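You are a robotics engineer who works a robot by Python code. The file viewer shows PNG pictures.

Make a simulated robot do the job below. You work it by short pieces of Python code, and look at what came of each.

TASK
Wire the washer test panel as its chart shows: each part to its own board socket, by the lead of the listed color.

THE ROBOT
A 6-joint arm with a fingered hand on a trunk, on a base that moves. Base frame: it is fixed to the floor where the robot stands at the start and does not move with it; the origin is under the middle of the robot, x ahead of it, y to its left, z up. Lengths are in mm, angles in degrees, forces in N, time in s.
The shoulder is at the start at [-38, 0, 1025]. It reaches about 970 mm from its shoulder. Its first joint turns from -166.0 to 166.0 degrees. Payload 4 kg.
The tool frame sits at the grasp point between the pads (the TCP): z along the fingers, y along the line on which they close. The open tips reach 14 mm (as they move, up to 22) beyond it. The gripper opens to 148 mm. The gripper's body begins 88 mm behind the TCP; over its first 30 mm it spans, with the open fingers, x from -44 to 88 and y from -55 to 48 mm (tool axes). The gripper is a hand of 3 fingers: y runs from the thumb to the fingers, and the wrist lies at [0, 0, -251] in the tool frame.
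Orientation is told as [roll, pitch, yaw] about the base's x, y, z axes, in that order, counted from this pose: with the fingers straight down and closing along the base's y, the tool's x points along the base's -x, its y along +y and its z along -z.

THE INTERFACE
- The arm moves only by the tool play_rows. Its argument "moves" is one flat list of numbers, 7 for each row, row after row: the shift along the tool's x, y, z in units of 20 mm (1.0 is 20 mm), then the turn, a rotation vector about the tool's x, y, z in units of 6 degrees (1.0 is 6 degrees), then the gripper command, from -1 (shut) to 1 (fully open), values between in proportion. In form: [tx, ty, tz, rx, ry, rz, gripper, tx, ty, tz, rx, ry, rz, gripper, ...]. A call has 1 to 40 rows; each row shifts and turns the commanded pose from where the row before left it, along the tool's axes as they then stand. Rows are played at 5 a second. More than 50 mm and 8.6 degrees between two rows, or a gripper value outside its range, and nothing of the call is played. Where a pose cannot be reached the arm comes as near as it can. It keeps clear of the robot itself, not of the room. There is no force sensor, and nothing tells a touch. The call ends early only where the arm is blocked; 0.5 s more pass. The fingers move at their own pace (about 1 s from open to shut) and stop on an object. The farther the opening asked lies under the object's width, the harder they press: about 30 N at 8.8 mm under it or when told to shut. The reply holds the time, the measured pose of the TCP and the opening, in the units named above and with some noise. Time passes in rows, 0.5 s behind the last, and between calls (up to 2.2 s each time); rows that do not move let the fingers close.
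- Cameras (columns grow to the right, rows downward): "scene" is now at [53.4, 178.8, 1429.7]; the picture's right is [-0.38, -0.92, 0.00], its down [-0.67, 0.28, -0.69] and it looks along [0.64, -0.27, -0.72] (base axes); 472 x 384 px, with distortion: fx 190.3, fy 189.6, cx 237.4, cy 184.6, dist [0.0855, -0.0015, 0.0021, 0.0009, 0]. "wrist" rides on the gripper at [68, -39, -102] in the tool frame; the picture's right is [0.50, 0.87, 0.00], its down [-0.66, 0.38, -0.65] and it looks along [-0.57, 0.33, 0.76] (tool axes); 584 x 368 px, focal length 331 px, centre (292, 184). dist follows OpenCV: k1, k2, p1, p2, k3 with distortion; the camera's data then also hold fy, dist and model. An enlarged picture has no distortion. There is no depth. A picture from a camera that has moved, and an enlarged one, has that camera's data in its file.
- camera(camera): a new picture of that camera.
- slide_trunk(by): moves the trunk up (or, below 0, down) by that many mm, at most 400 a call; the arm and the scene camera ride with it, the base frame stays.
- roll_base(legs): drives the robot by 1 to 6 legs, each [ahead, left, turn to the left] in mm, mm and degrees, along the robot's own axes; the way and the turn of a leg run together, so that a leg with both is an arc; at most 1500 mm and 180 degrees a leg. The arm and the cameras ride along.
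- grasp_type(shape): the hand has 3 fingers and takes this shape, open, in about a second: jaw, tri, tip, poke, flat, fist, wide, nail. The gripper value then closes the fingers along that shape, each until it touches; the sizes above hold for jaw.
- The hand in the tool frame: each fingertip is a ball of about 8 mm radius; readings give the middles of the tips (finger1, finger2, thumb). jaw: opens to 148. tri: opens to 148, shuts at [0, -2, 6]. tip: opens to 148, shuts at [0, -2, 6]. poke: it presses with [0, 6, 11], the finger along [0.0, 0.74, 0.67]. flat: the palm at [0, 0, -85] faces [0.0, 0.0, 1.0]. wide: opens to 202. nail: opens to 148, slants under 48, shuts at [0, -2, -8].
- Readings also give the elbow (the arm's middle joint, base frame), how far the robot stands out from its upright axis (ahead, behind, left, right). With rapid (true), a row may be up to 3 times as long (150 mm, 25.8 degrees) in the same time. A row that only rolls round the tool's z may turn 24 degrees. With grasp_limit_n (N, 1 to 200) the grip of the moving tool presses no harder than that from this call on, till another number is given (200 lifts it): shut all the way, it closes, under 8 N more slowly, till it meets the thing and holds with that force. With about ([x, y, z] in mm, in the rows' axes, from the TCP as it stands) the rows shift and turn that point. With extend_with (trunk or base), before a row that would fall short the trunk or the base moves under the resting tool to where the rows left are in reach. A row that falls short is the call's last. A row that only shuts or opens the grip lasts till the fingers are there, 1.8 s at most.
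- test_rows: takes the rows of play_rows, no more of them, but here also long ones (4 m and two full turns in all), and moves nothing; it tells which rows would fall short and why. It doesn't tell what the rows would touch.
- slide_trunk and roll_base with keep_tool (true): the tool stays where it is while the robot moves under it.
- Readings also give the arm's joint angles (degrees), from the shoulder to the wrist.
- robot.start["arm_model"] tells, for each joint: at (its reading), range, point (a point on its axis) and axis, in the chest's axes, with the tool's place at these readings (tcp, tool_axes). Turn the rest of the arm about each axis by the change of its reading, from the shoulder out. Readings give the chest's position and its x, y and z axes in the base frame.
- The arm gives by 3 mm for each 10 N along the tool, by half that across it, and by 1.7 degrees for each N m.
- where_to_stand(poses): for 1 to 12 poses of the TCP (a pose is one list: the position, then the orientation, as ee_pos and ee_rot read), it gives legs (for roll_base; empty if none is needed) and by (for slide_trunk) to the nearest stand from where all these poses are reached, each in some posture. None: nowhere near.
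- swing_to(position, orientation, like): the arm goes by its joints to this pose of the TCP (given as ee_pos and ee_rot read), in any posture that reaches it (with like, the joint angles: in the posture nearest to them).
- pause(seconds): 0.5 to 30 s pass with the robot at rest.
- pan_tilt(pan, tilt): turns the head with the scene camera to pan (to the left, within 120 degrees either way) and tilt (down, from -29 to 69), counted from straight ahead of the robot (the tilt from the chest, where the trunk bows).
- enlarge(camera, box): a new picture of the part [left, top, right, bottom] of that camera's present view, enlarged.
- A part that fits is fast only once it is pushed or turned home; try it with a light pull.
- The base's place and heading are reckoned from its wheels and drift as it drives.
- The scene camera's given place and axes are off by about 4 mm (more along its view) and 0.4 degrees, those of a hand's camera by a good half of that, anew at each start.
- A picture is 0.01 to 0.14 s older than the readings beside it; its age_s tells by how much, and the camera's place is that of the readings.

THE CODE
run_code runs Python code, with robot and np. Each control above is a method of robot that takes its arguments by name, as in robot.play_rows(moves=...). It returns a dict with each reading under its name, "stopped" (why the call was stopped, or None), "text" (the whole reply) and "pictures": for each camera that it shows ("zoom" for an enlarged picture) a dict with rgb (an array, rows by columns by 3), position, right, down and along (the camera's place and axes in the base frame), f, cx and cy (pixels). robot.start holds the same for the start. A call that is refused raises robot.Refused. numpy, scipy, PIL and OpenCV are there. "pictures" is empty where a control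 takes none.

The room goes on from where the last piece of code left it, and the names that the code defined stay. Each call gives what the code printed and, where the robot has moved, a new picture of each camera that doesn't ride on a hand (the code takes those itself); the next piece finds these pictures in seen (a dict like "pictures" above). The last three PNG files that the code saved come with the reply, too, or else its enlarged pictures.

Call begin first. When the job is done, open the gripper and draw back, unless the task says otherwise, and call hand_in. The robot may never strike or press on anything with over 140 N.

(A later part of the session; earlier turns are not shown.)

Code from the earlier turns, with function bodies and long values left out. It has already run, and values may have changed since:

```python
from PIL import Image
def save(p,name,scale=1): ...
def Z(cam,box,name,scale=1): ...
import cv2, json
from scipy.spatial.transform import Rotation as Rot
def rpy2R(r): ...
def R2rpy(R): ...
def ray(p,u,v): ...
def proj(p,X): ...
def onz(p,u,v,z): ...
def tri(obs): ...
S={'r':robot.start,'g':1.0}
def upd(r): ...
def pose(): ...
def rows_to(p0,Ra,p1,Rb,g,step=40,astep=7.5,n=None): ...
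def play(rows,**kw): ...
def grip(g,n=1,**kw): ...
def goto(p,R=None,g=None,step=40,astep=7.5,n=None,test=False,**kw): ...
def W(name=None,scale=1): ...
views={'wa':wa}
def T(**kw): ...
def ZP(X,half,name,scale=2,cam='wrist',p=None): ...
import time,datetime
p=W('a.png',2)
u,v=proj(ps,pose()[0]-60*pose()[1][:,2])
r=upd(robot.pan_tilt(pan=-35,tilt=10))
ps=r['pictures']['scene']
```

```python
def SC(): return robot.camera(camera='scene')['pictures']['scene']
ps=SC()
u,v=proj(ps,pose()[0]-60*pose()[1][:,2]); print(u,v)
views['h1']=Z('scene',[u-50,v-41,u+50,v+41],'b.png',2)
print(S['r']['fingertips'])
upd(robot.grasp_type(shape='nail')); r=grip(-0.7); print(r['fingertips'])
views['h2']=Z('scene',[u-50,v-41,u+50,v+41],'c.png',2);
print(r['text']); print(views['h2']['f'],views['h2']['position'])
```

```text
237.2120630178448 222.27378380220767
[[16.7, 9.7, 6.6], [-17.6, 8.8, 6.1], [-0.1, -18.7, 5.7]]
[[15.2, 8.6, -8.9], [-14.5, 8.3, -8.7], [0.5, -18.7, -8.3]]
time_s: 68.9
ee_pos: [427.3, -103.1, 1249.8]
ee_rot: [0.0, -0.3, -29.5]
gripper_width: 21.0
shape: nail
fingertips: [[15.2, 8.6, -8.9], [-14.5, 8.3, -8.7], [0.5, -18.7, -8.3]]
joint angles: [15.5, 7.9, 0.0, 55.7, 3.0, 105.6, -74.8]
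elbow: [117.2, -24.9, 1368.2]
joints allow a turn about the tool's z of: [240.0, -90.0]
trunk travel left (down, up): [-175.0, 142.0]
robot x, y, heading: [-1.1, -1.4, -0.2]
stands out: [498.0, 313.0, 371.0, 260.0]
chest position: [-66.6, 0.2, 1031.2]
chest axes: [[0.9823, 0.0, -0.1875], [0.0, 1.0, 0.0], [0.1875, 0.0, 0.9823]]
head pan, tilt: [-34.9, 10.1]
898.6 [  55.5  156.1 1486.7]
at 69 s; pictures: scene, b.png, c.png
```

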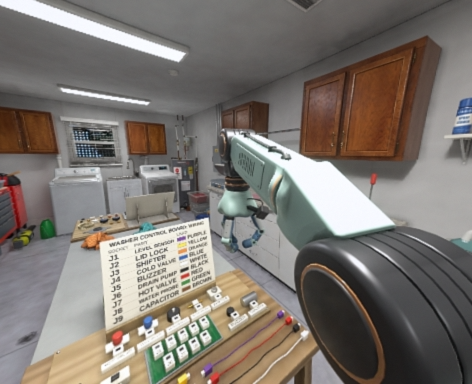

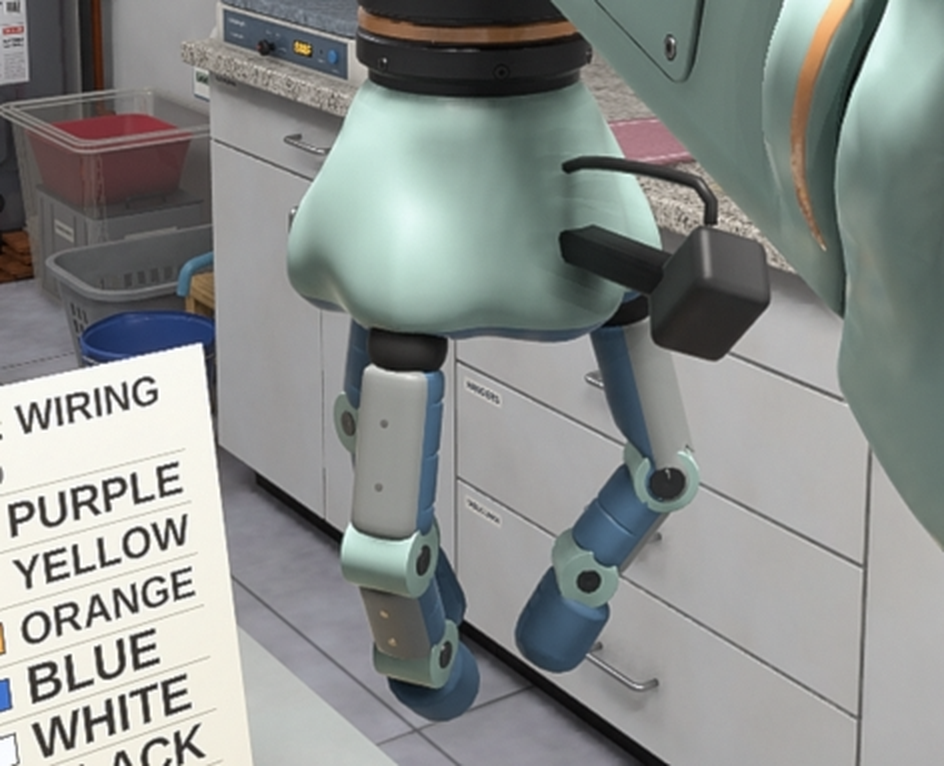

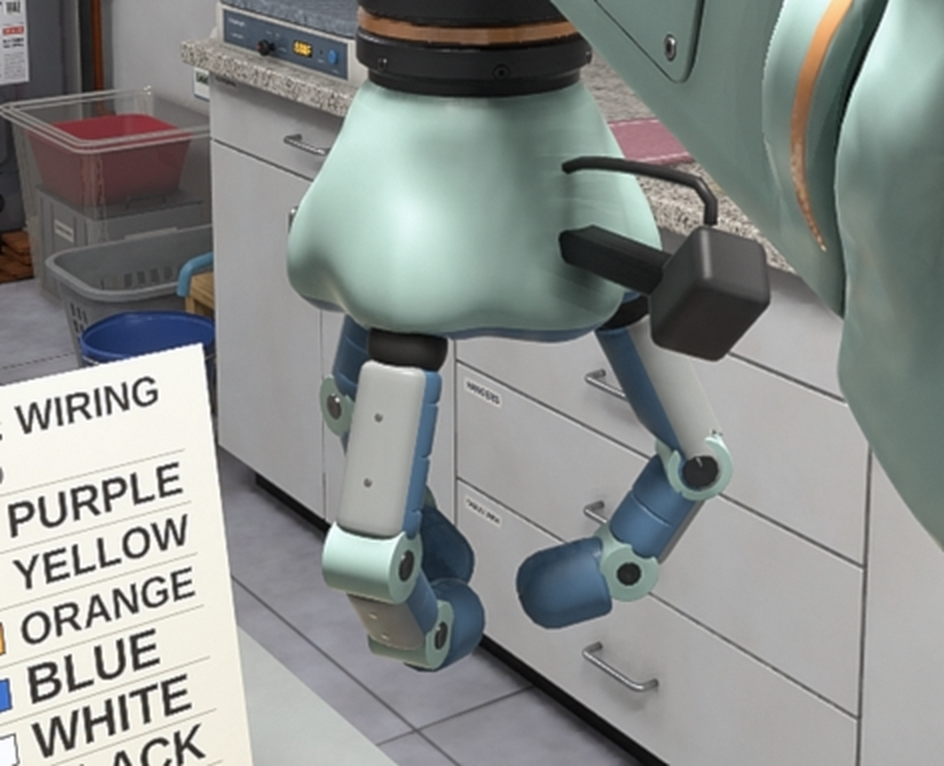

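```python
upd(robot.grasp_type(shape='jaw')); S['g']=1.0
upd(robot.pan_tilt(pan=-20,tilt=42))
SOCK={'J1':[666,45.5],'J2':[665.6,5.8],'J3':[665.2,-34],'J4':[664.8,-74],'J5':[664.3,-114],'J6':[614.5,25],'J7':[614,-15],'J8':[613.4,-55],'J9':[612.8,-94.5],
'lid':[615.5,155],'drain':[616.3,249.5],'hot':[735,145],'cold':[734.5,55.4],'level':[733.5,-34],'probe':[732.5,-123.5],'shift':[732,-213]}
SOCK['buzz']=list(onz(views['s2'],439/2,370/2,852)[:2]); SOCK['cap']=list(onz(views['s2'],245/2,370/2,852)[:2])
SOCK={k:np.array([v[0],v[1],852.]) for k,v in SOCK.items()}
print(SOCK['buzz'],SOCK['cap'])
def zoom_at(p,X,half=50):
    u,v=proj(p,X); hh=half*368/584
    if not(5<u<579 and 5<v<363): return None
    u=np.clip(u,half,584-half); v=np.clip(v,hh,368-hh)
    return robot.enlarge(camera='wrist',box=[float(u-half),float(v-hh),float(u+half),float(v+hh)])['pictures']['zoom']
from scipy import ndimage as ndi
def fitline(P):
    c=P.mean(0); d=np.linalg.svd(P-c)[2][0]; n=np.array([-d[1],d[0]])
    for it in range(3):
        e=(P-c)@n; k=np.abs(e)<max(0.4,2*np.median(np.abs(e)))
        c=P[k].mean(0); d=np.linalg.svd(P[k]-c)[2][0]; n=np.array([-d[1],d[0]])
    return n,n@c,np.std((P-c)@n)
def find_hole(z,X,hx=4.7,hy=6.4,maxd=8):
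    im=z['rgb'].astype(float).mean(2)
    C=np.array([X+[a*hx,b*hy,0] for a,b in [(-1,-1),(-1,1),(1,1),(1,-1)]]); uv=proj(z,C)
    A=cv2.contourArea(uv.astype(np.float32)); c=uv.mean(0)
    lab,n=ndi.label(cv2.GaussianBlur(im,(0,0),1)<110); best=None
    for i,sl in enumerate(ndi.find_objects(lab)):
        m=lab[sl]==i+1; a=m.sum()
        if not 0.7*A<a<1.35*A: continue
        yy,xx=np.nonzero(m); cc=np.array([xx.mean()+sl[1].start+.5,yy.mean()+sl[0].start+.5])
        d=np.linalg.norm(onz(z,*cc,X[2])-X)
        if d<maxd and (best is None or d<best[0]): best=(d,cc)
    if best is None: return None
    uv=uv+best[1]-c
    for it in range(2):
        L=[]
        for i in range(4):
            a,b=uv[i],uv[(i+1)%4]; t=(b-a)/np.linalg.norm(b-a); nn=np.array([-t[1],t[0]])
            if nn@(a-uv.mean(0))<0: nn=-nn
            s=np.arange(-8,8.01,.25); P=[]
            for f in np.linspace(.15,.85,20):
                q=a+f*(b-a); pts=q+s[:,None]*nn
                v=ndi.map_coordinates(im,[pts[:,1]-.5,pts[:,0]-.5],order=1,mode='nearest')
                th=v[:6].mean()+55; j=np.argmax(v>th)
                if j==0: continue
                P.append(q+nn*(s[j-1]+.25*(th-v[j-1])/(v[j]-v[j-1])))
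            if len(P)<12: return None
            L.append(fitline(np.array(P)))
        uv=np.array([np.linalg.solve([L[i-1][0],L[i][0]],[L[i-1][1],L[i][1]]) for i in range(4)])
    if max(l[2] for l in L)>0.8 or uv.min()<2 or uv[:,0].max()>582 or uv[:,1].max()>366: return None
    return uv
CAL=[]
def survey(names):
    p=W(); out={}
    for k in names:
        z=zoom_at(p,SOCK[k])
        if z is None: continue
        uv=find_hole(z,SOCK[k])
        if uv is not None:
            out[k]=(uv-[z['cx'],z['cy']])/z['f']
            assert np.allclose(z['position'],p['position'],atol=.3)
    CAL.append(({a:b for a,b in p.items() if a!='rgb'},out,S['r']))
    return out
def rest(t=1.0): return upd(robot.pause(seconds=t))
goto([560,-40,1000],[0,0,-30]); rest()
t0=time.time(); o=survey(list(SOCK)); print(time.time()-t0)
p=CAL[-1][0]
for k,v in o.items():
    P=np.array([onz(p,*(q*p['f']+[292,184]),852) for q in v]); print(k,P.mean(0),np.linalg.norm(P-np.roll(P,1,0),axis=1))
W('a.png',2);
```

```text
[ 616.78 -222.93  852.  ] [ 617.31 -319.19  852.  ]
err [ 2.3  1.2 -0.6] 0.55
8.928983449935913
J1 [668.53  46.18 852.  ] [ 9.14 12.87  9.17 12.87]
J2 [668.68   6.22 852.  ] [ 9.23 12.88  9.11 12.91]
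J3 [668.87 -33.72 852.  ] [ 9.18 12.89  9.17 12.92]
J4 [669.03 -73.73 852.  ] [ 9.15 12.9   9.15 12.89]
J5 [ 669.25 -113.75  852.  ] [ 9.14 12.89  9.19 12.9 ]
J6 [614.87  26.15 852.  ] [ 9.13 12.83  9.11 12.82]
J7 [614.97 -13.88 852.  ] [ 9.18 12.89  9.17 12.88]
J8 [615.14 -53.89 852.  ] [ 9.18 12.91  9.2  12.91]
J9 [615.29 -93.95 852.  ] [ 9.11 12.84  9.11 12.83]
hot [736.59 145.81 852.  ] [ 8.89 12.66  8.95 12.66]
cold [737.03  56.2  852.  ] [ 9.01 12.82  9.05 12.74]
level [737.45 -33.54 852.  ] [ 8.97 12.89  9.11 12.77]
probe [ 737.88 -123.44  852.  ] [ 8.93 12.86  9.14 12.77]
shift [ 738.32 -213.47  852.  ] [ 8.97 12.74  8.87 12.74]
at 74 s; pictures: scene, a.png
```

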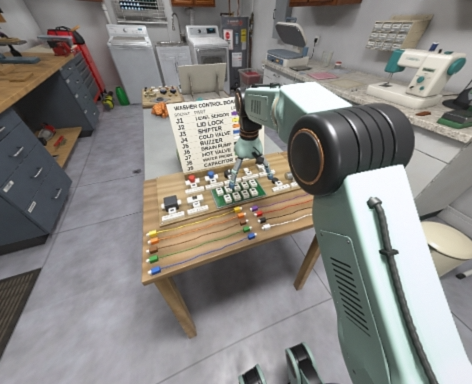

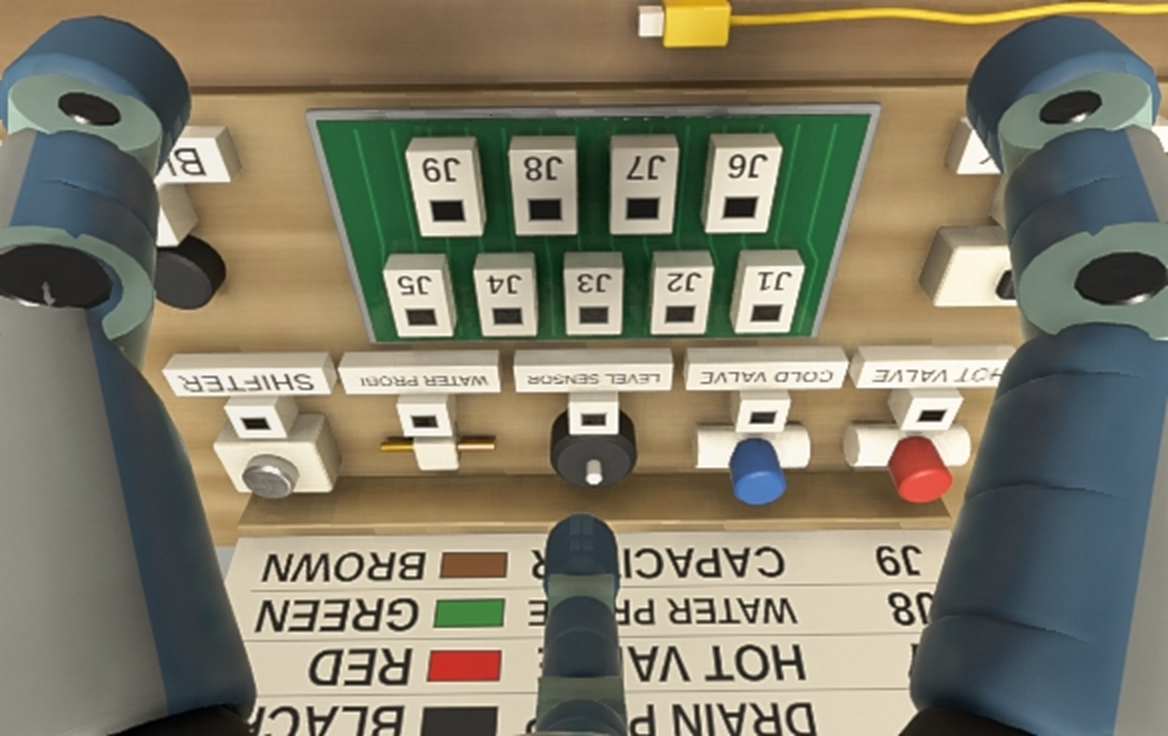

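```python
for k,v in o.items(): SOCK[k]=np.array([onz(p,*(q*p['f']+[292,184]),852) for q in v]).mean(0)
for P,Rr in [([600,-170,960],[0,0,-30]),([620,-260,960],[0,0,0]),([600,-120,960],[0,0,50]),([600,60,960],[0,0,-90]),([600,190,960],[0,0,-30]),([620,130,980],[0,-20,-120]),([640,20,980],[0,-25,-200]),([600,-40,960],[0,0,-120]),([600,0,960],[20,0,-30])]:
    t=goto(P,Rr,test=True)
    if not t['text'].startswith('every'): continue
    goto(P,Rr); rest(); o=survey(list(SOCK)); print(list(o))
```

```text
every row is in reach
fingertips at the last pose, as now bent (base frame): [[559.0, -97.0, 954.0], [682.0, -168.0, 955.0], [559.0, -239.0, 955.0]]
err [-1.4  2.2  1.1] 0.25
['J3', 'J4', 'J5', 'J8', 'J9', 'level', 'probe', 'shift', 'buzz']
would fall short: row 4 (row 4: the arm is stretched; short by 12.0 mm and 4.0 degrees; the last pose is in reach with the trunk moved by 50.0 mm; with extend_with the robot looks for a place from which the rows are in reach)
fingertips at the last pose, as now bent (base frame): [[550.0, -220.0, 955.0], [692.0, -220.0, 955.0], [621.0, -343.0, 955.0]]
every row is in reach
fingertips at the last pose, as now bent (base frame): [[524.0, -149.0, 955.0], [615.0, -40.0, 956.0], [664.0, -173.0, 956.0]]
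err [ 0.8 -1.6  1.1] 0.1
['J1', 'J2', 'J3', 'J4', 'J5', 'J6', 'J7', 'J8', 'J9', 'lid', 'drain', 'hot', 'cold', 'level']
every row is in reach
fingertips at the last pose, as now bent (base frame): [[641.0, 132.0, 954.0], [641.0, -10.0, 954.0], [518.0, 61.0, 953.0]]
err [0.7 1.9 0.3] 0.42
['J1', 'J2', 'J3', 'J4', 'J5', 'J6', 'J7', 'J8', 'J9', 'cold', 'level', 'probe', 'buzz', 'cap']
every row is in reach
fingertips at the last pose, as now bent (base frame): [[559.0, 260.0, 954.0], [682.0, 189.0, 954.0], [559.0, 118.0, 954.0]]
['J1', 'lid', 'drain', 'hot', 'cold']
would fall short: row 10, 11, 12, 13 (row 10: the arm is stretched; short by 4.0 mm and 6.0 degrees; the last pose is in reach with the trunk moved by 100.0 mm; with extend_with the robot looks for a place from which the rows are in reach)
fingertips at the last pose, as now bent (base frame): [[688.0, 166.0, 950.0], [621.0, 50.0, 999.0], [548.0, 170.0, 974.0]]
would fall short: row 7, 8, 9, 10, 11, 12, 13, 14, 15, 16, 17, 18, 19, 20, 21, 22, 23 (row 7: the arm is stretched; short by 7.0 mm and 6.0 degrees; no clear posture reaches the last pose from here; it does with the base 200.0 mm ahead and 0.0 to the left; with extend_with the robot looks for a place from which the rows are in reach)
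fingertips at the last pose, as now bent (base frame): [[685.0, -39.0, 944.0], [564.0, 5.0, 1004.0], [666.0, 98.0, 975.0]]
every row is in reach
fingertips at the last pose, as now bent (base frame): [[672.0, 2.0, 954.0], [601.0, -121.0, 953.0], [530.0, 2.0, 954.0]]
err [ 2.4 -0.6  0. ] 0.37
['J3', 'J4', 'J5', 'J7', 'J8', 'J9', 'probe', 'shift', 'buzz']
every row is in reach
fingertips at the last pose, as now bent (base frame): [[557.0, 72.0, 968.0], [680.0, 1.0, 968.0], [560.0, -64.0, 926.0]]
['J1', 'J2', 'J4', 'J6', 'J7', 'J8', 'lid', 'hot', 'cold', 'level', 'probe']
at 96 s; pictures: scene, 211_zoom.png, 212_zoom.png, 213_zoom.png
```

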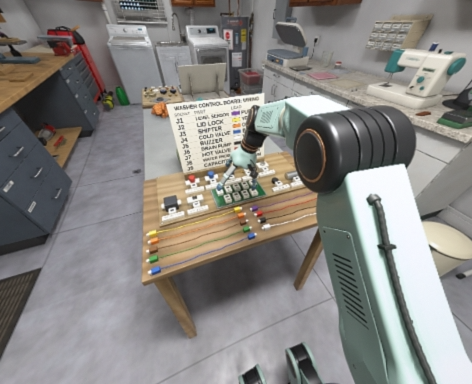

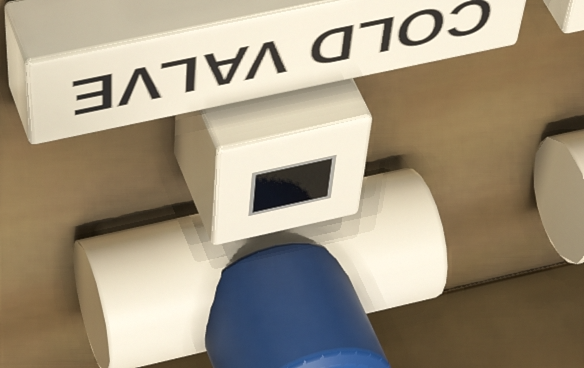

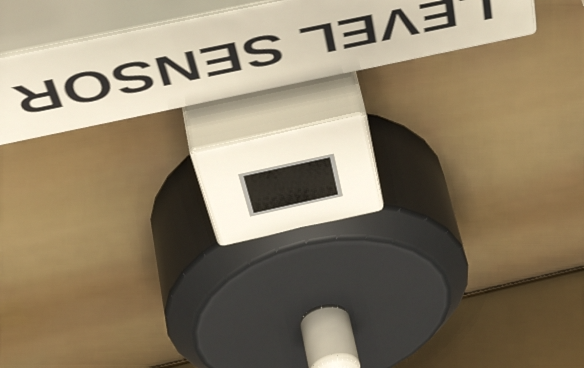

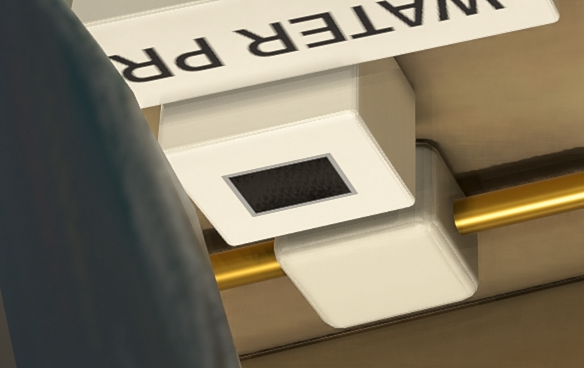

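```python
from scipy.optimize import least_squares
def camT(p):
    R=np.array([p['right'],p['down'],p['along']],float).T
    U,_,Vt=np.linalg.svd(R); return np.array(p['position'],float),U@Vt
def rv(v): return Rot.from_rotvec(np.asarray(v,float)).as_matrix()
names=list(SOCK)
SG=np.array([(-1,-1),(-1,1),(1,1),(1,-1)],float)
def unpack(x):
    ext=x[:6]; z,yaw,hx,hy=x[6:10]; xy=x[10:46].reshape(18,2); d=x[46:].reshape(-1,6); return ext,z,yaw,hx,hy,xy,d
def res(x):
    ext,z,yaw,hx,hy,xy,d=unpack(x); out=[]
    Rz=rv([0,0,yaw])
    for (p,o,_),di in zip(CAL,d):
        c,R=camT(p); c=c+R@ext[:3]+di[:3]; R=rv(di[3:])@R@rv(ext[3:])
        for k,q in o.items():
            P=np.r_[xy[names.index(k)],z]+(np.c_[SG*[hx,hy],np.zeros(4)])@Rz.T
            Q=(P-c)@R; out.append(((Q[:,:2]/Q[:,2:]-q)*1935/0.5).ravel())
        out.append(di[:3]/0.6); out.append(np.degrees(di[3:])/0.15)
    out.append(ext[:3]/2.5); out.append(np.degrees(ext[3:])/0.25)
    return np.concatenate(out)
x0=np.r_[np.zeros(6),852,0,4.6,6.45,np.array([SOCK[k][:2] for k in names]).ravel(),np.zeros(6*len(CAL))]
sol=least_squares(res,x0,x_scale='jac'); ext,z,yaw,hx,hy,xy,d=unpack(sol.x)
print(np.sqrt(np.mean(sol.fun**2)),ext[:3],np.degrees(ext[3:]),z,np.degrees(yaw),hx,hy)
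print(np.c_[d[:,:3],np.degrees(d[:,3:])])
for k,v in zip(names,xy): print(k,v,v-xy[2])
for p,o,r in CAL:
    c,R=camT(p); Rt=rpy2R(r['ee_rot']); print(Rt.T@(c-r['ee_pos']),(Rt.T@R).ravel().round(4).tolist())
```

```text
0.5790235785882482 [ 0.71  0.97 -0.06] [-0.28  0.03  0.1 ] 854.0217030045075 0.007458527983933526 4.579392229178047 6.418947557463004
[[-1.15 -0.17  0.09  0.03 -0.02 -0.1 ]
 [ 0.8   0.22  0.47  0.07  0.04 -0.01]
 [ 0.1   0.17 -0.33 -0.04 -0.05  0.01]
 [-0.64  0.48  0.23 -0.04 -0.06  0.06]
 [ 0.72 -0.25  0.68 -0.04 -0.02  0.01]
 [ 0.52 -0.57 -1.09 -0.09 -0.01 -0.03]
 [-0.34  0.1  -0.04 -0.03  0.03  0.04]]
J1 [669.58  46.68] [ 0.   79.88]
J2 [669.57   6.73] [-0.01 39.94]
J3 [669.57 -33.2 ] [0. 0.]
J4 [669.56 -73.14] [ -0.01 -39.94]
J5 [ 669.59 -113.09] [  0.01 -79.88]
J6 [615.68  26.71] [-53.9   59.91]
J7 [615.65 -13.24] [-53.92  19.96]
J8 [615.66 -53.17] [-53.91 -19.96]
J9 [615.67 -93.12] [-53.91 -59.92]
lid [618.63 156.48] [-50.94 189.69]
drain [618.62 251.24] [-50.95 284.44]
hot [738.43 146.49] [ 68.86 179.7 ]
cold [738.45  56.66] [68.87 89.86]
level [738.46 -33.2 ] [68.89  0.  ]
probe [ 738.48 -123.06] [ 68.91 -89.86]
shift [ 738.5  -212.94] [  68.92 -179.74]
buzz [ 618.67 -222.94] [ -50.9  -189.73]
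cap [ 618.66 -317.85] [ -50.92 -284.65]
[  65.74  -37.41 -100.87] [0.5021, -0.6541, -0.5658, 0.8648, 0.3806, 0.3274, 0.0012, -0.6537, 0.7567]
[  68.14  -40.24 -100.84] [0.5, -0.6543, -0.5674, 0.8661, 0.3767, 0.3287, -0.0014, -0.6558, 0.755]
[  66.51  -38.79 -101.47] [0.4989, -0.6545, -0.5681, 0.8667, 0.3767, 0.327, -0.0, -0.6555, 0.7552]
[  66.22  -39.09 -101.69] [0.4998, -0.6565, -0.565, 0.8662, 0.3772, 0.3278, -0.0021, -0.6532, 0.7572]
[  67.76  -39.24 -100.6 ] [0.5005, -0.655, -0.5662, 0.8658, 0.3783, 0.3276, -0.0004, -0.6541, 0.7564]
[  67.62  -40.71 -102.03] [0.5007, -0.6553, -0.5656, 0.8656, 0.3795, 0.3266, 0.0006, -0.6531, 0.7573]
[  67.85  -39.91 -102.07] [0.4995, -0.6557, -0.5662, 0.8663, 0.3784, 0.326, 0.0005, -0.6534, 0.757]
at 96 s; pictures: none, as the robot has not moved
```

```python
EXT=ext.copy()
LAY={'J1':(0,80),'J2':(0,40),'J3':(0,0),'J4':(0,-40),'J5':(0,-80),'J6':(-54,60),'J7':(-54,20),'J8':(-54,-20),'J9':(-54,-60),
'lid':(-51,190),'drain':(-51,285),'buzz':(-51,-190),'cap':(-51,-285),'hot':(69,180),'cold':(69,90),'level':(69,0),'probe':(69,-90),'shift':(69,-180)}
goto([500,-150,1050],[0,0,-30])
upd(robot.pan_tilt(pan=-40,tilt=69))
ps=SC(); save(ps,'a.png',2); print(S['r']['text'])
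print(robot.where_to_stand(poses=[[740,150,880,0,0,-30],[740,-213,880,0,0,-30],[620,-320,880,0,0,-30],[620,250,880,0,0,-30]])['text'])
for u,v in [(0,0)]: pass
```

```text
err [-2.2 -0.4  0.5] 0.1
time_s: 98.9
ee_pos: [498.0, -150.2, 1050.2]
ee_rot: [-0.2, 0.0, -30.0]
gripper_width: 147.3
shape: jaw
fingertips: [[71.1, 41.1, 4.8], [-70.8, 40.9, 5.9], [0.1, -82.3, 5.0]]
joint angles: [17.4, 18.0, 0.0, 73.6, 3.0, 78.1, -77.6]
elbow: [172.3, -46.1, 1336.6]
trunk travel left (down, up): [-175.0, 142.0]
robot x, y, heading: [-1.1, -1.4, -0.2]
stands out: [589.0, 313.0, 340.0, 260.0]
chest position: [-66.6, 0.2, 1031.2]
chest axes: [[0.9823, 0.0, -0.1875], [0.0, 1.0, 0.0], [0.1875, 0.0, 0.9823]]
head pan, tilt: [-40.0, 68.8]
legs: [[225.0, 0.0, 0.0]]
by: 100.0
at 99 s; pictures: scene, a.png
```

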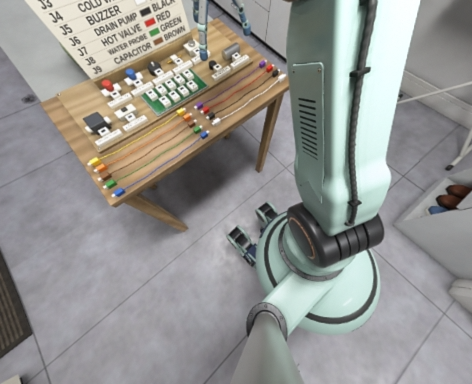

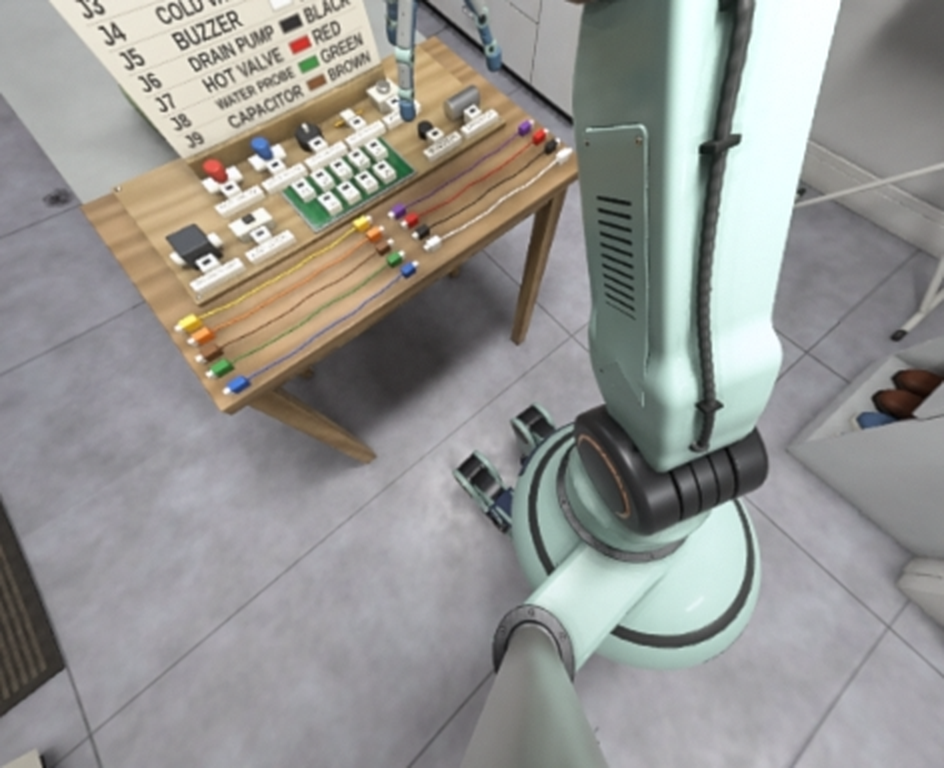

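```python
goto([350,-100,1050],[0,0,-30])
r=upd(robot.roll_base(legs=[[190,0,0]])); print(r['text'])
upd(robot.pan_tilt(pan=-25,tilt=52))
goto([560,-40,1000],[0,0,-30]); rest()
p=W('a.png',2)
o=survey(list(SOCK)); p=CAL[-1][0]
for k,v in o.items():
    P=np.array([onz(p,*(q*p['f']+[292,184]),853.7) for q in v]); print(k,P.mean(0),np.linalg.norm(P-np.roll(P,1,0),axis=1))
```

```text
time_s: 102.0
ee_pos: [543.3, -99.5, 1050.8]
ee_rot: [0.0, 0.2, -30.2]
gripper_width: 147.3
shape: jaw
fingertips: [[71.1, 41.1, 4.8], [-70.8, 40.9, 5.9], [0.1, -82.3, 5.0]]
joint angles: [16.8, -5.8, 0.0, 107.4, 3.4, 68.3, -77.7]
elbow: [225.9, -1.3, 1396.1]
trunk travel left (down, up): [-175.0, 142.0]
robot x, y, heading: [196.4, 0.4, -0.0]
stands out: [442.0, 313.0, 340.0, 260.0]
chest position: [125.0, 0.7, 1030.6]
chest axes: [[0.9822, -0.0015, -0.1877], [0.0016, 1.0, 0.0], [0.1877, -0.0003, 0.9822]]
head pan, tilt: [-40.0, 68.8]
err [-0.2 -0.6 -2.1] 0.41
J1 [664.03  44.82 853.7 ] [ 9.07 12.76  9.11 12.75]
J2 [664.11   5.21 853.7 ] [ 9.16 12.79  9.13 12.8 ]
J3 [664.23 -34.42 853.7 ] [ 9.12 12.82  9.14 12.8 ]
J4 [664.3  -74.08 853.7 ] [ 9.1  12.86  9.22 12.81]
J5 [ 664.45 -113.8   853.7 ] [ 9.11 12.83  9.09 12.81]
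J6 [610.75  25.09 853.7 ] [ 9.04 12.72  9.04 12.71]
J7 [610.77 -14.59 853.7 ] [ 9.1  12.77  9.08 12.75]
J8 [610.85 -54.27 853.7 ] [ 9.12 12.8   9.14 12.79]
J9 [610.93 -94.01 853.7 ] [ 9.05 12.75  9.06 12.74]
hot [731.74 143.45 853.7 ] [ 8.78 12.55  8.94 12.55]
cold [732.01  54.62 853.7 ] [ 9.01 12.74  9.07 12.64]
level [732.32 -34.42 853.7 ] [ 9.02 12.77  9.11 12.65]
probe [ 732.6  -123.62  853.7 ] [ 9.02 12.77  8.89 12.69]
shift [ 732.92 -213.02  853.7 ] [ 8.81 12.67  8.92 12.65]
at 105 s; pictures: scene, a.png
```

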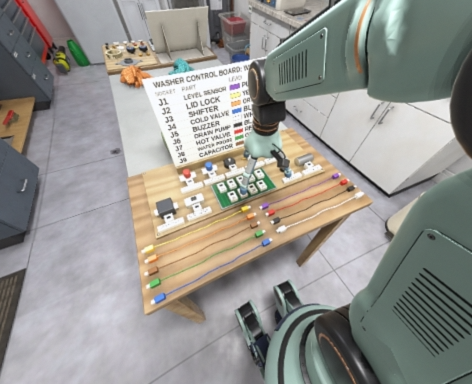

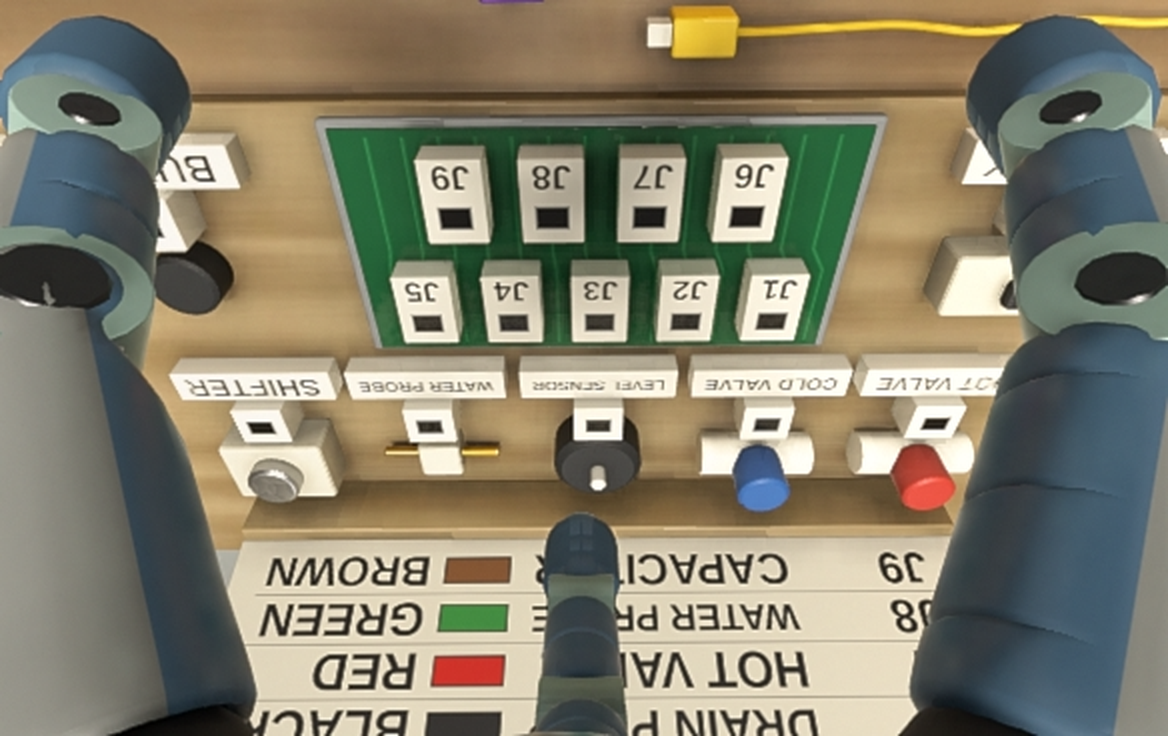

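```python
CN=np.array([67.55,-39.0,-101.5]); 
al=np.array([-0.5662,0.3269,0.7567]); rt=np.array([0.5,0.86603,0]); al/=np.linalg.norm(al); RN=np.array([rt,np.cross(al,rt),al]).T
HX,HY=4.586,6.429
def pnp(o,p):
    # camera pose in panel frame (origin J3 hole)
    c0,Rc=camT(p); c0=c0-SOCK['J3']
    P=np.concatenate([np.c_[np.array(LAY[k])+SG*[HX,HY],np.zeros(4)] for k in o]); q=np.concatenate([o[k] for k in o])
    def f(x):
        Q=(P-c0-x[:3])@(rv(x[3:])@Rc); return ((Q[:,:2]/Q[:,2:]-q)*1935).ravel()
    s=least_squares(f,np.zeros(6),x_scale='jac',loss='soft_l1')
    return c0+s.x[:3],rv(s.x[3:])@Rc,np.sqrt(np.mean(s.fun**2))
for k in LAY: SOCK[k]=np.array([665.5+LAY[k][0],-34.4+LAY[k][1],853.0])
C={'p':np.array([560,-40,1000.]),'R':rpy2R([0,0,-30])}
C['p'],C['R']=pose()
def move(p=None,R=None,g=None,step=40,astep=7.5,n=None,test=False,**kw):
    if p is None: p=C['p']
    if R is None: R=C['R']
    R=np.asarray(R,float); p=np.asarray(p,float)
    if R.shape==(3,): R=rpy2R(R)
    if g is None: g=S['g']
    rows=rows_to(C['p'],C['R'],p,R,g,step,astep,n)
    if test:
        t=robot.test_rows(moves=[float(x) for row in rows for x in row]); return t['text']
    r=play(rows,**kw); C['p'],C['R']=p.copy(),R.copy()
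    return r
LOG=[]
for P,Rr in [(None,None),([580,-40,960],[0,0,-30]),([580,-20,960],[0,0,-30]),([580,-40,960],[0,0,-30]),([600,20,950],[0,0,-90]),([600,-90,950],[0,0,30]),([600,-30,950],[25,0,-30]),([600,-30,950],[-25,0,-30]),([580,-40,960],[0,0,-30])]:
    move(P,Rr); rest(); o=survey(['J1','J3','J5','J6','J7','J9','cold','probe','level']); p=CAL[-1][0]
    c,R,e=pnp(o,p); LOG.append((C['p'].copy(),C['R'].copy(),c,R,p,S['r']))
    cc,Rc=camT(p); pm,Rm=pose()
    print(len(o),round(e,2),'meas-cmd',pm-C['p'],np.degrees(Rot.from_matrix(Rm@C['R'].T).as_rotvec()),'| J3 by cmd',C['p']+C['R']@CN-c,np.degrees(Rot.from_matrix(C['R']@RN@R.T).as_rotvec()),'| by cam',cc-c,np.degrees(Rot.from_matrix(Rc@R.T).as_rotvec()))
W('a.png');
```

```text
9 0.19 meas-cmd [0. 0. 0.] [0. 0. 0.] | J3 by cmd [667.65 -34.   853.62] [-0.21  0.33  0.09] | by cam [667.05 -33.75 852.52] [-0.16  0.27  0.02]
9 0.23 meas-cmd [ 1.1  0.4 -2.2] [-0.15 -0.26  0.3 ] | J3 by cmd [667.69 -34.2  854.36] [-0.02  0.56 -0.21] | by cam [668.89 -34.2  853.46] [-0.14  0.33  0.07]
9 0.25 meas-cmd [ 1.8  0.8 -0.4] [-0.15 -0.26  0.3 ] | J3 by cmd [667.41 -34.94 854.4 ] [-0.03  0.55 -0.21] | by cam [667.51 -34.54 852.6 ] [-0.11  0.27  0.03]
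9 0.24 meas-cmd [ 1.6  1.  -0.9] [-0.15 -0.26  0.3 ] | J3 by cmd [667.62 -34.74 854.34] [-0.02  0.56 -0.21] | by cam [668.92 -33.14 852.94] [-0.08  0.28  0.13]
8 0.32 meas-cmd [0.8 1.6 0.6] [-0.2 -0.3  0. ] | J3 by cmd [667.48 -35.01 852.86] [0.4  0.48 0.02] | by cam [668.88 -32.76 852.76] [0.07 0.19 0.11]
8 0.28 meas-cmd [1.9 0.8 1.7] [-0.11 -0.41  0.2 ] | J3 by cmd [668.14 -34.88 851.46] [-0.22  0.47 -0.2 ] | by cam [669.34 -35.23 851.66] [-0.35  0.1   0.04]
9 0.51 meas-cmd [0.9 1.4 0.8] [0.  0.  0.1] | J3 by cmd [667.65 -34.08 851.8 ] [-0.01  0.2   0.03] | by cam [668.47 -32.89 854.09] [-0.16  0.24  0.16]
9 0.21 meas-cmd [1.  1.4 0.5] [-0.1  -0.17  0.2 ] | J3 by cmd [667.64 -35.09 853.12] [-0.03  0.5  -0.2 ] | by cam [667.46 -34.3  853.35] [-0.15  0.27 -0.03]
9 0.24 meas-cmd [0.6 1.3 0.9] [0.14 0.04 0.1 ] | J3 by cmd [667.5  -34.27 852.13] [-0.15  0.36 -0.07] | by cam [667.9  -33.47 853.23] [-0.19  0.29  0.09]
at 128 s; pictures: scene, a.png
```

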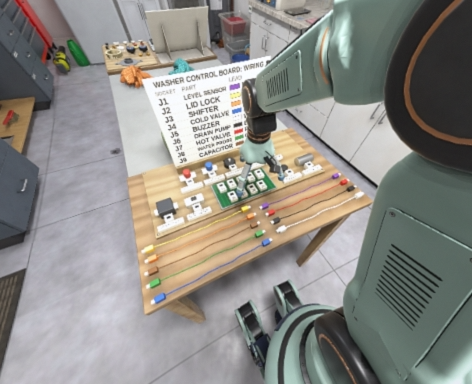

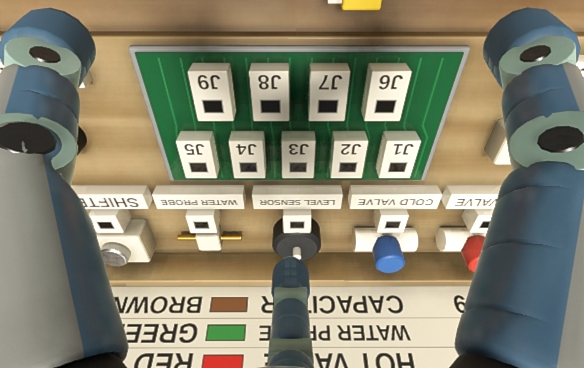

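```python
def res(x):
    ext=x[:6]; out=[]
    for i,(p,o,_) in enumerate(CAL):
        if len(o)<5: continue
        c,R=PN[i]; pp=x[6:10] if i<7 else x[10:14]
        Rp=rv([0,0,pp[3]]); c=pp[:3]+Rp@c; R=Rp@R
        cc,Rc=camT(p); cc=cc+Rc@ext[:3]; Rc=Rc@rv(ext[3:])
        out+= [(cc-c)/0.6,np.degrees(Rot.from_matrix(Rc@R.T).as_rotvec())/0.06]
    out+=[ext[:3]/2.5]
    return np.concatenate(out)
PN=[pnp(o,p)[:2] for p,o,_ in CAL]
s=least_squares(res,np.r_[np.zeros(6),669,-33,853,0,667,-34,853,0],x_scale='jac')
print(np.sqrt(np.mean(s.fun**2)),s.x[:3],np.degrees(s.x[3:6]),s.x[6:9],np.degrees(s.x[9]),s.x[10:13],np.degrees(s.x[13]))
EXT=s.x[:6]; PO=s.x[10:13].copy(); PR=rv([0,0,s.x[13]])
for k in LAY: SOCK[k]=PO+PR@np.r_[LAY[k],0]
CC=CN+RN@EXT[:3]; RC=RN@rv(EXT[3:]); print(CC,RC)
def fix(p):
    c,R=camT(p); q=dict(p); c=c+R@EXT[:3]; R=R@rv(EXT[3:])
    q['position']=c; q['right'],q['down'],q['along']=R.T; q['raw']=(p['position'],); return q
# offset between command and reading
dp=np.mean([camT(l[4])[0]-camT(l[4])[1]@RN.T@CN-l[0] for l in LOG],0)
dr=np.mean([Rot.from_matrix(camT(l[4])[1]@RN.T@l[1].T).as_rotvec() for l in LOG],0)
print(dp,np.degrees(dr),np.mean([np.array(l[5]['ee_pos'])-l[0] for l in LOG],0))
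C['p']=C['p']+dp; C['R']=rv(dr)@C['R']
def W(name=None,scale=1):
    p=fix(robot.camera(camera='wrist')['pictures']['wrist'])
    if name: save(p,name,scale)
    return p
_z=zoom_at
def zoom_at(p,X,half=50):
    z=_z(p,X,half); return None if z is None else fix(z)
move([560,10,900],[0,0,-90]); rest()
p=W(); views['y1']=zoom_at(p,[545,0,830],50); save(views['y1'],'a.png',2)
move([500,0,890],[0,0,-30]); rest()
p=W(); views['y2']=zoom_at(p,[545,0,830],50); save(views['y2'],'b.png',2)
move([540,-40,900],[0,0,40]); rest()
p=W(); views['y3']=zoom_at(p,[545,0,830],50); save(views['y3'],'c.png',2)
```

```text
0.8773881569439652 [ 0.4   1.9  -0.91] [-0.28  0.07  0.11] [669.82 -33.43 854.9 ] 0.028267531127279807 [668.88 -33.37 854.81] 0.028421570007252542
[  67.02  -38.23 -103.43] [[ 0.5  -0.65 -0.57]
 [ 0.87  0.38  0.33]
 [-0.   -0.66  0.75]]
[0.96 0.8  0.07] [-0.11 -0.19  0.18] [1.08 0.97 0.11]
at 137 s; pictures: scene, a.png, b.png, c.png
```

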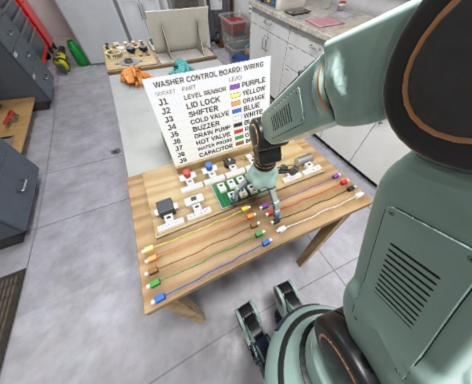

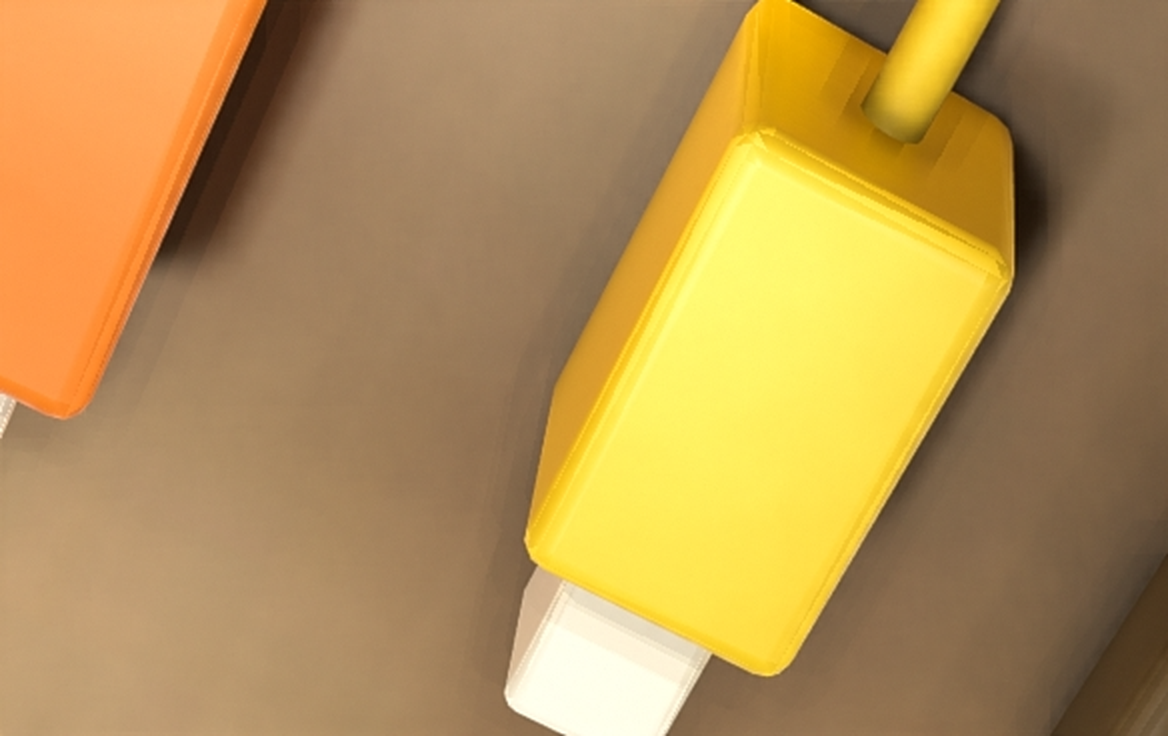

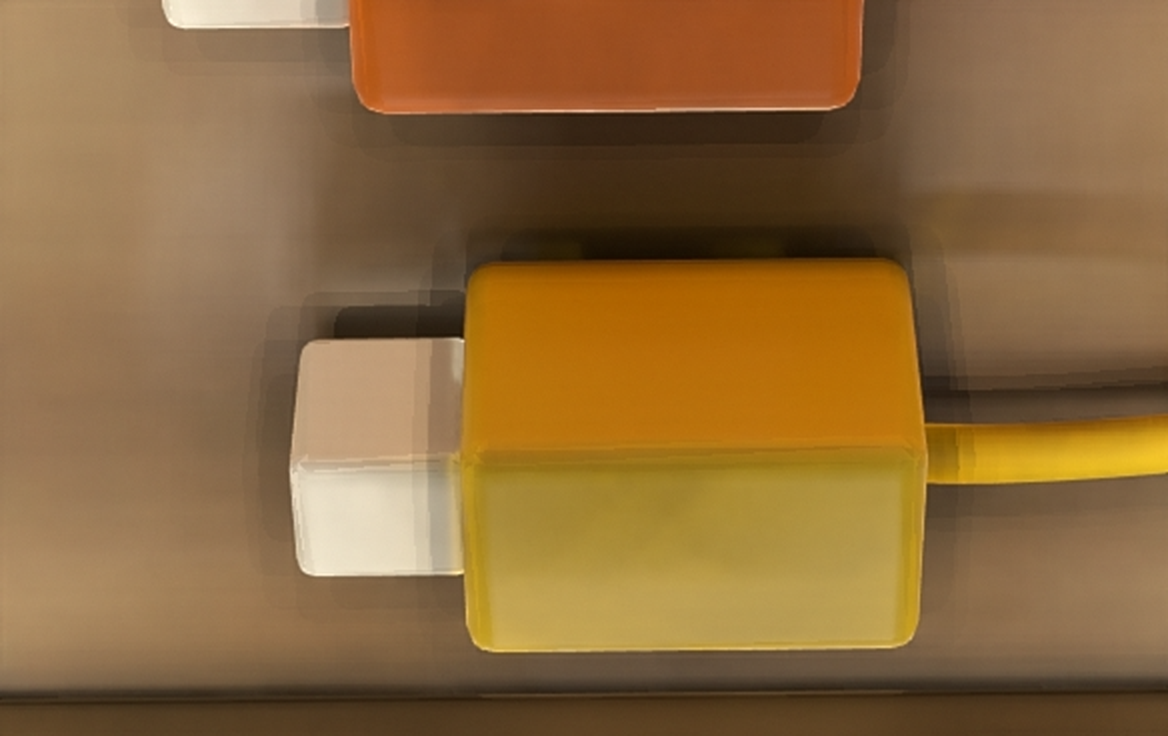

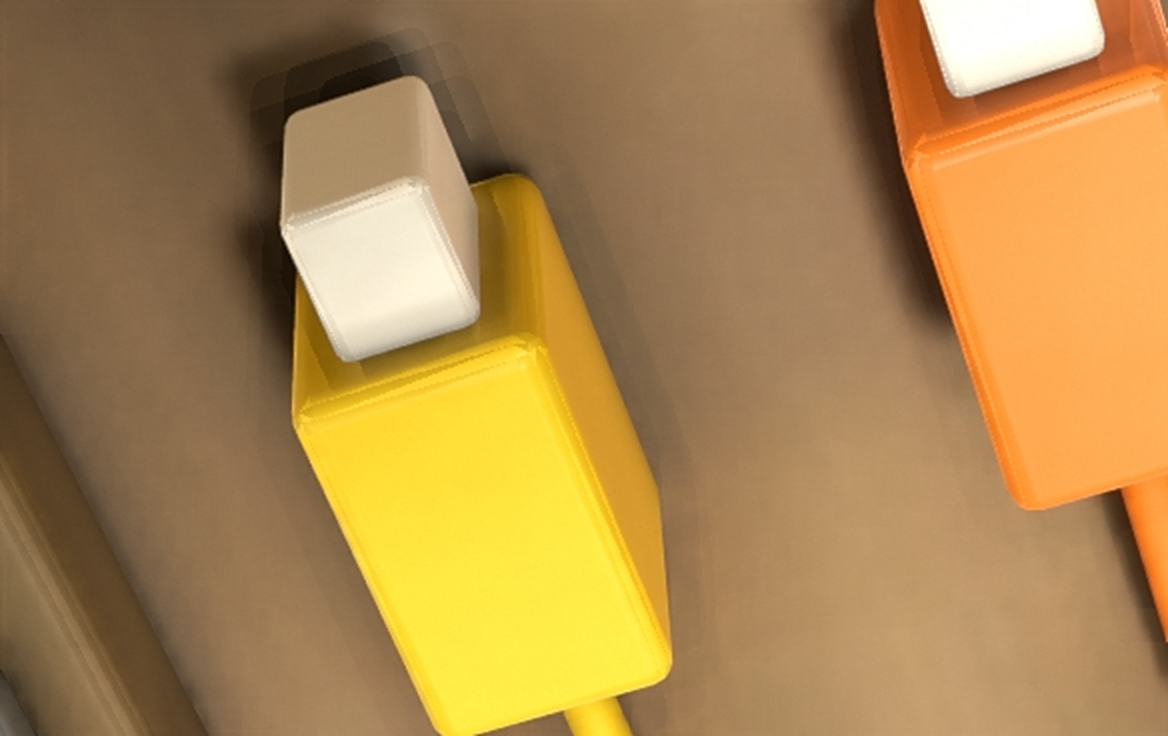

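```python
DIM=np.array([24,13,16,9,8,11.0])  # body L,W,H ; tip L,W,H
def boxes(D): return [(np.zeros(3),D[:3]/2,1.3),(np.array([D[0]/2+D[3]/2-1,0,0]),np.array([D[3]/2+1,D[4]/2,D[5]/2]),0.8)]
def hitbox(o,P,c,h):
    d=P-o; d=np.where(np.abs(d)<1e-9,1e-9,d); t1=(c-h-o)/d; t2=(c+h-o)/d
    tn=np.minimum(t1,t2).max(1); tf=np.maximum(t1,t2).min(1)
    return (tn<tf)&(tn<0.999)
def edge_list(t,R,cam,D,sp=1.0):
    o=R.T@(cam-t); E=[]; B=boxes(D)
    for bi,(c,h,r) in enumerate(B):
        for ax in range(3):
            j,k=[(1,2),(0,2),(0,1)][ax]
            for sj in(-1,1):
                for sk in(-1,1):
                    if bi==1 and ax!=0 and sj<0: continue
                    vj=sj*(o[j]-c[j])>h[j]-r*.5; vk=sk*(o[k]-c[k])>h[k]-r*.5
                    if not(vj or vk): continue
                    n=max(2,int((2*h[ax]-2*r-1)/sp))
                    for f in np.linspace(-1,1,n): E.append((bi,ax,j,k,sj,sk,f*0.95,0 if (vj and vk) else 1))
    E=np.array(E); P,Tn=edge_pts(E,o,D)
    ok=np.ones(len(E),bool)
    for bi,(c,h,r) in enumerate(B):
        m=E[:,0]!=bi; ok[m]&=~hitbox(o,P[m],c,h-0.1)
    ok&=~((E[:,0]==1)&(P[:,0]<D[0]/2+.5))
    return E[ok]
def edge_pts(E,o,D):
    B=boxes(D); bi=E[:,0].astype(int); ax,j,k=[E[:,i].astype(int) for i in(1,2,3)]; I=np.arange(len(E))
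    c=np.array([b[0] for b in B])[bi]; h=np.array([b[1] for b in B])[bi]; r=np.array([b[2] for b in B])[bi]
    P=np.zeros((len(E),3)); Tn=P.copy(); N=P.copy()
    P[I,ax]=E[:,6]*(h[I,ax]-r); P[I,j]=E[:,4]*(h[I,j]-r); P[I,k]=E[:,5]*(h[I,k]-r); P+=c
    Tn[I,ax]=1; N[I,j]=E[:,4]; N[I,k]=E[:,5]; N/=np.sqrt(2)
    Ns=np.cross(Tn,P-o); Ns/=np.linalg.norm(Ns,axis=1)[:,None]; Ns*=np.sign((Ns*N).sum(1))[:,None]
    N=np.where(E[:,7:8]>0,Ns,N)
    return P+N*r[:,None],Tn
def prep(p):
    if 'lab' not in p:
        L=cv2.cvtColor(p['rgb'],cv2.COLOR_RGB2LAB).astype(np.float32); L[...,0]*=0.6
        p['lab']=cv2.GaussianBlur(L,(0,0),0.8)
    return p['lab']
def samp(L,Q):
    return cv2.remap(L,(Q[...,0]-.5).astype(np.float32),(Q[...,1]-.5).astype(np.float32),cv2.INTER_LINEAR,borderMode=cv2.BORDER_REPLICATE)
def match(p,t,R,D,rng,crease=True):
    cam=np.array(p['position']); E=edge_list(t,R,cam,D)
    if not crease: E=E[E[:,7]>0]
    P,Tn=edge_pts(E,R.T@(cam-t),D); Pw=t+P@R.T
    uv=proj(p,Pw); tt=proj(p,Pw+Tn@R.T*.1)-uv; tt/=np.linalg.norm(tt,axis=1)[:,None]; nn=np.c_[-tt[:,1],tt[:,0]]
    Hh,Ww=p['rgb'].shape[:2]
    ok=(uv[:,0]>3)&(uv[:,0]<Ww-3)&(uv[:,1]>3)&(uv[:,1]<Hh-3)
    if 'mask' in p: ok&=~p['mask'][np.clip(uv[:,1],0,Hh-1).astype(int),np.clip(uv[:,0],0,Ww-1).astype(int)]
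    E,uv,tt,nn=E[ok],uv[ok],tt[ok],nn[ok]
    ppm=p['f']/((t-cam)@np.array(p['along'])); rp=max(2.5,rng*ppm)
    s=np.arange(-rp-1,rp+1.01,.5); L=prep(p)
    if len(E)==0: return E,uv,nn,np.zeros(0),ppm,np.zeros(0)
    V=sum(samp(L,uv[:,None]+s[None,:,None]*nn[:,None]+(a*ppm*.25*tt)[:,None]) for a in(-2,-1,0,1,2))/5
    G=np.linalg.norm(V[:,4:]-V[:,:-4],axis=2); sc=s[2:-2]
    Gw=np.sqrt(G)*np.exp(-.5*(sc/rp)**2)
    pk=np.zeros_like(G,bool); pk[:,1:-1]=(G[:,1:-1]>=G[:,2:])&(G[:,1:-1]>=G[:,:-2]); Gw=Gw*pk
    j=np.clip(Gw.argmax(1),1,G.shape[1]-2); I=np.arange(len(E))
    a,b,c=G[I,j-1],G[I,j],G[I,j+1]; off=sc[j]+.5*np.clip(.5*(a-c)/(a-2*b+c-1e-6),-1,1)
    w=np.clip((b-2)/8,0,1)*np.where(E[:,7]>0,1,.25)*(Gw.max(1)>0)
    return E,uv+off[:,None]*nn,nn,w,ppm,off/ppm
def fit_plug(ps,t,R,D=None,rngs=(2.5,1.5,1,.6,.4,.3),fitD=False,prior=None,free=None):
    D=DIM.copy() if D is None else D.copy(); t=np.array(t,float); R=R.copy()
    for rng in rngs:
        M=[match(p,t,R,D,rng) for p in ps]
        def par(x):
            if free is not None:
                y=free.T@x[:len(free)]
            else: y=x[:6]
            return t+y[:3],rv(y[3:]/20)@R,(D+x[6:12] if fitD else D)
        def f(x):
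            t1,R1,D1=par(x); out=[]
            for i,(p,(E,q,nn,w,ppm,_)) in enumerate(zip(ps,M)):
                ti=t1+(x[12+3*i:15+3*i] if fitD else 0)
                P,_=edge_pts(E,R1.T@(np.array(p['position'])-ti),D1)
                e=((proj(p,ti+P@R1.T)-q)*nn).sum(1)/ppm; sg=max(.06,rng/4)
                out.append(w*np.sign(e)*np.sqrt(np.log1p((e/sg)**2)+1e-12))
            out.append(x[:6]*.15)
            if fitD: out.append(x[12:]/.6); out.append(x[6:12]*.1)
            if prior is not None: out.append(prior(t1,R1))
            return np.concatenate(out)
        n=(12+3*len(ps)) if fitD else (6 if free is None else len(free))
        s=least_squares(f,np.zeros(n)+1e-4,max_nfev=15); t,R,D=par(s.x)
    M=[match(p,t,R,D,.5,False) for p in ps]
    q=np.concatenate([(np.abs(m[5])<max(.18,.7/m[4]))*(m[3]>.4) for m in M])
    return t,R,D,(float(q.mean()) if len(q) else 0,int(q.sum()))
def draw(p,t,R,name,D=None,scale=2,extra=None):
    D=DIM if D is None else D
    im=cv2.resize(p['rgb'],None,fx=scale,fy=scale,interpolation=cv2.INTER_CUBIC).copy()
    cam=np.array(p['position']); E=edge_list(t,R,cam,D,.6); P,_=edge_pts(E,R.T@(cam-t),D)
    for (u,v),e in zip(proj(p,t+P@R.T)*scale,E): cv2.circle(im,(int(u),int(v)),1,(255,0,255) if e[7] else (0,255,255),-1)
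    if extra is not None:
        for u,v in proj(p,extra)*scale: cv2.circle(im,(int(u),int(v)),2,(0,255,0),-1)
    if name: Image.fromarray(im).save(name)
    return im
def flatR(yaw): return rv([0,0,np.radians(yaw)])
print(tri([(views['y1'],745/2,138/2),(views['y2'],925/2,450/2),(views['y3'],668/2,665/2)]))
print(tri([(views['y1'],530/2,550/2),(views['y2'],468/2,455/2),(views['y3'],542/2,343/2)]))
```

```text
(array([545.75,  16.6 , 836.23]), [0.59, 0.91, 0.44])
(array([545.61,  -6.26, 836.55]), [0.35, 0.31, 0.29])
at 137 s; pictures: none, as the robot has not moved
```

```python
ps=[views[k] for k in('y1','y2','y3')]
t0=time.time()
t,R,D,q=fit_plug(ps,[551.5,5.3,829],flatR(-90),fitD=True,rngs=(2,1.5,1.2,1,1,.8,.8))
print(time.time()-t0,t,np.degrees(Rot.from_matrix(R).as_euler('xyz')),D,q)
ims=[]
for p in ps:
    t1,R1,_,q=fit_plug([p],t,R,D); print(t1,np.degrees(Rot.from_matrix(R1).as_euler('xyz')),q)
    ims.append(draw(p,t1,R1,None,D,scale=1.5))
Image.fromarray(np.vstack(ims)).save('a.png')
```

```text
4.564989805221558 [552.35   5.32 828.19] [ -0.08  -0.23 -90.09] [24.18 14.01 17.97  9.07  7.98 11.54] (0.6930379746835443, 219)
[552.33   5.15 828.88] [ -0.16  -0.2  -90.01] (0.9801980198019802, 99)
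[552.28   5.61 828.07] [ -0.14  -0.3  -90.19] (1.0, 113)
[552.44   5.26 827.75] [  0.02  -0.21 -90.11] (1.0, 102)
at 137 s; pictures: a.png
```

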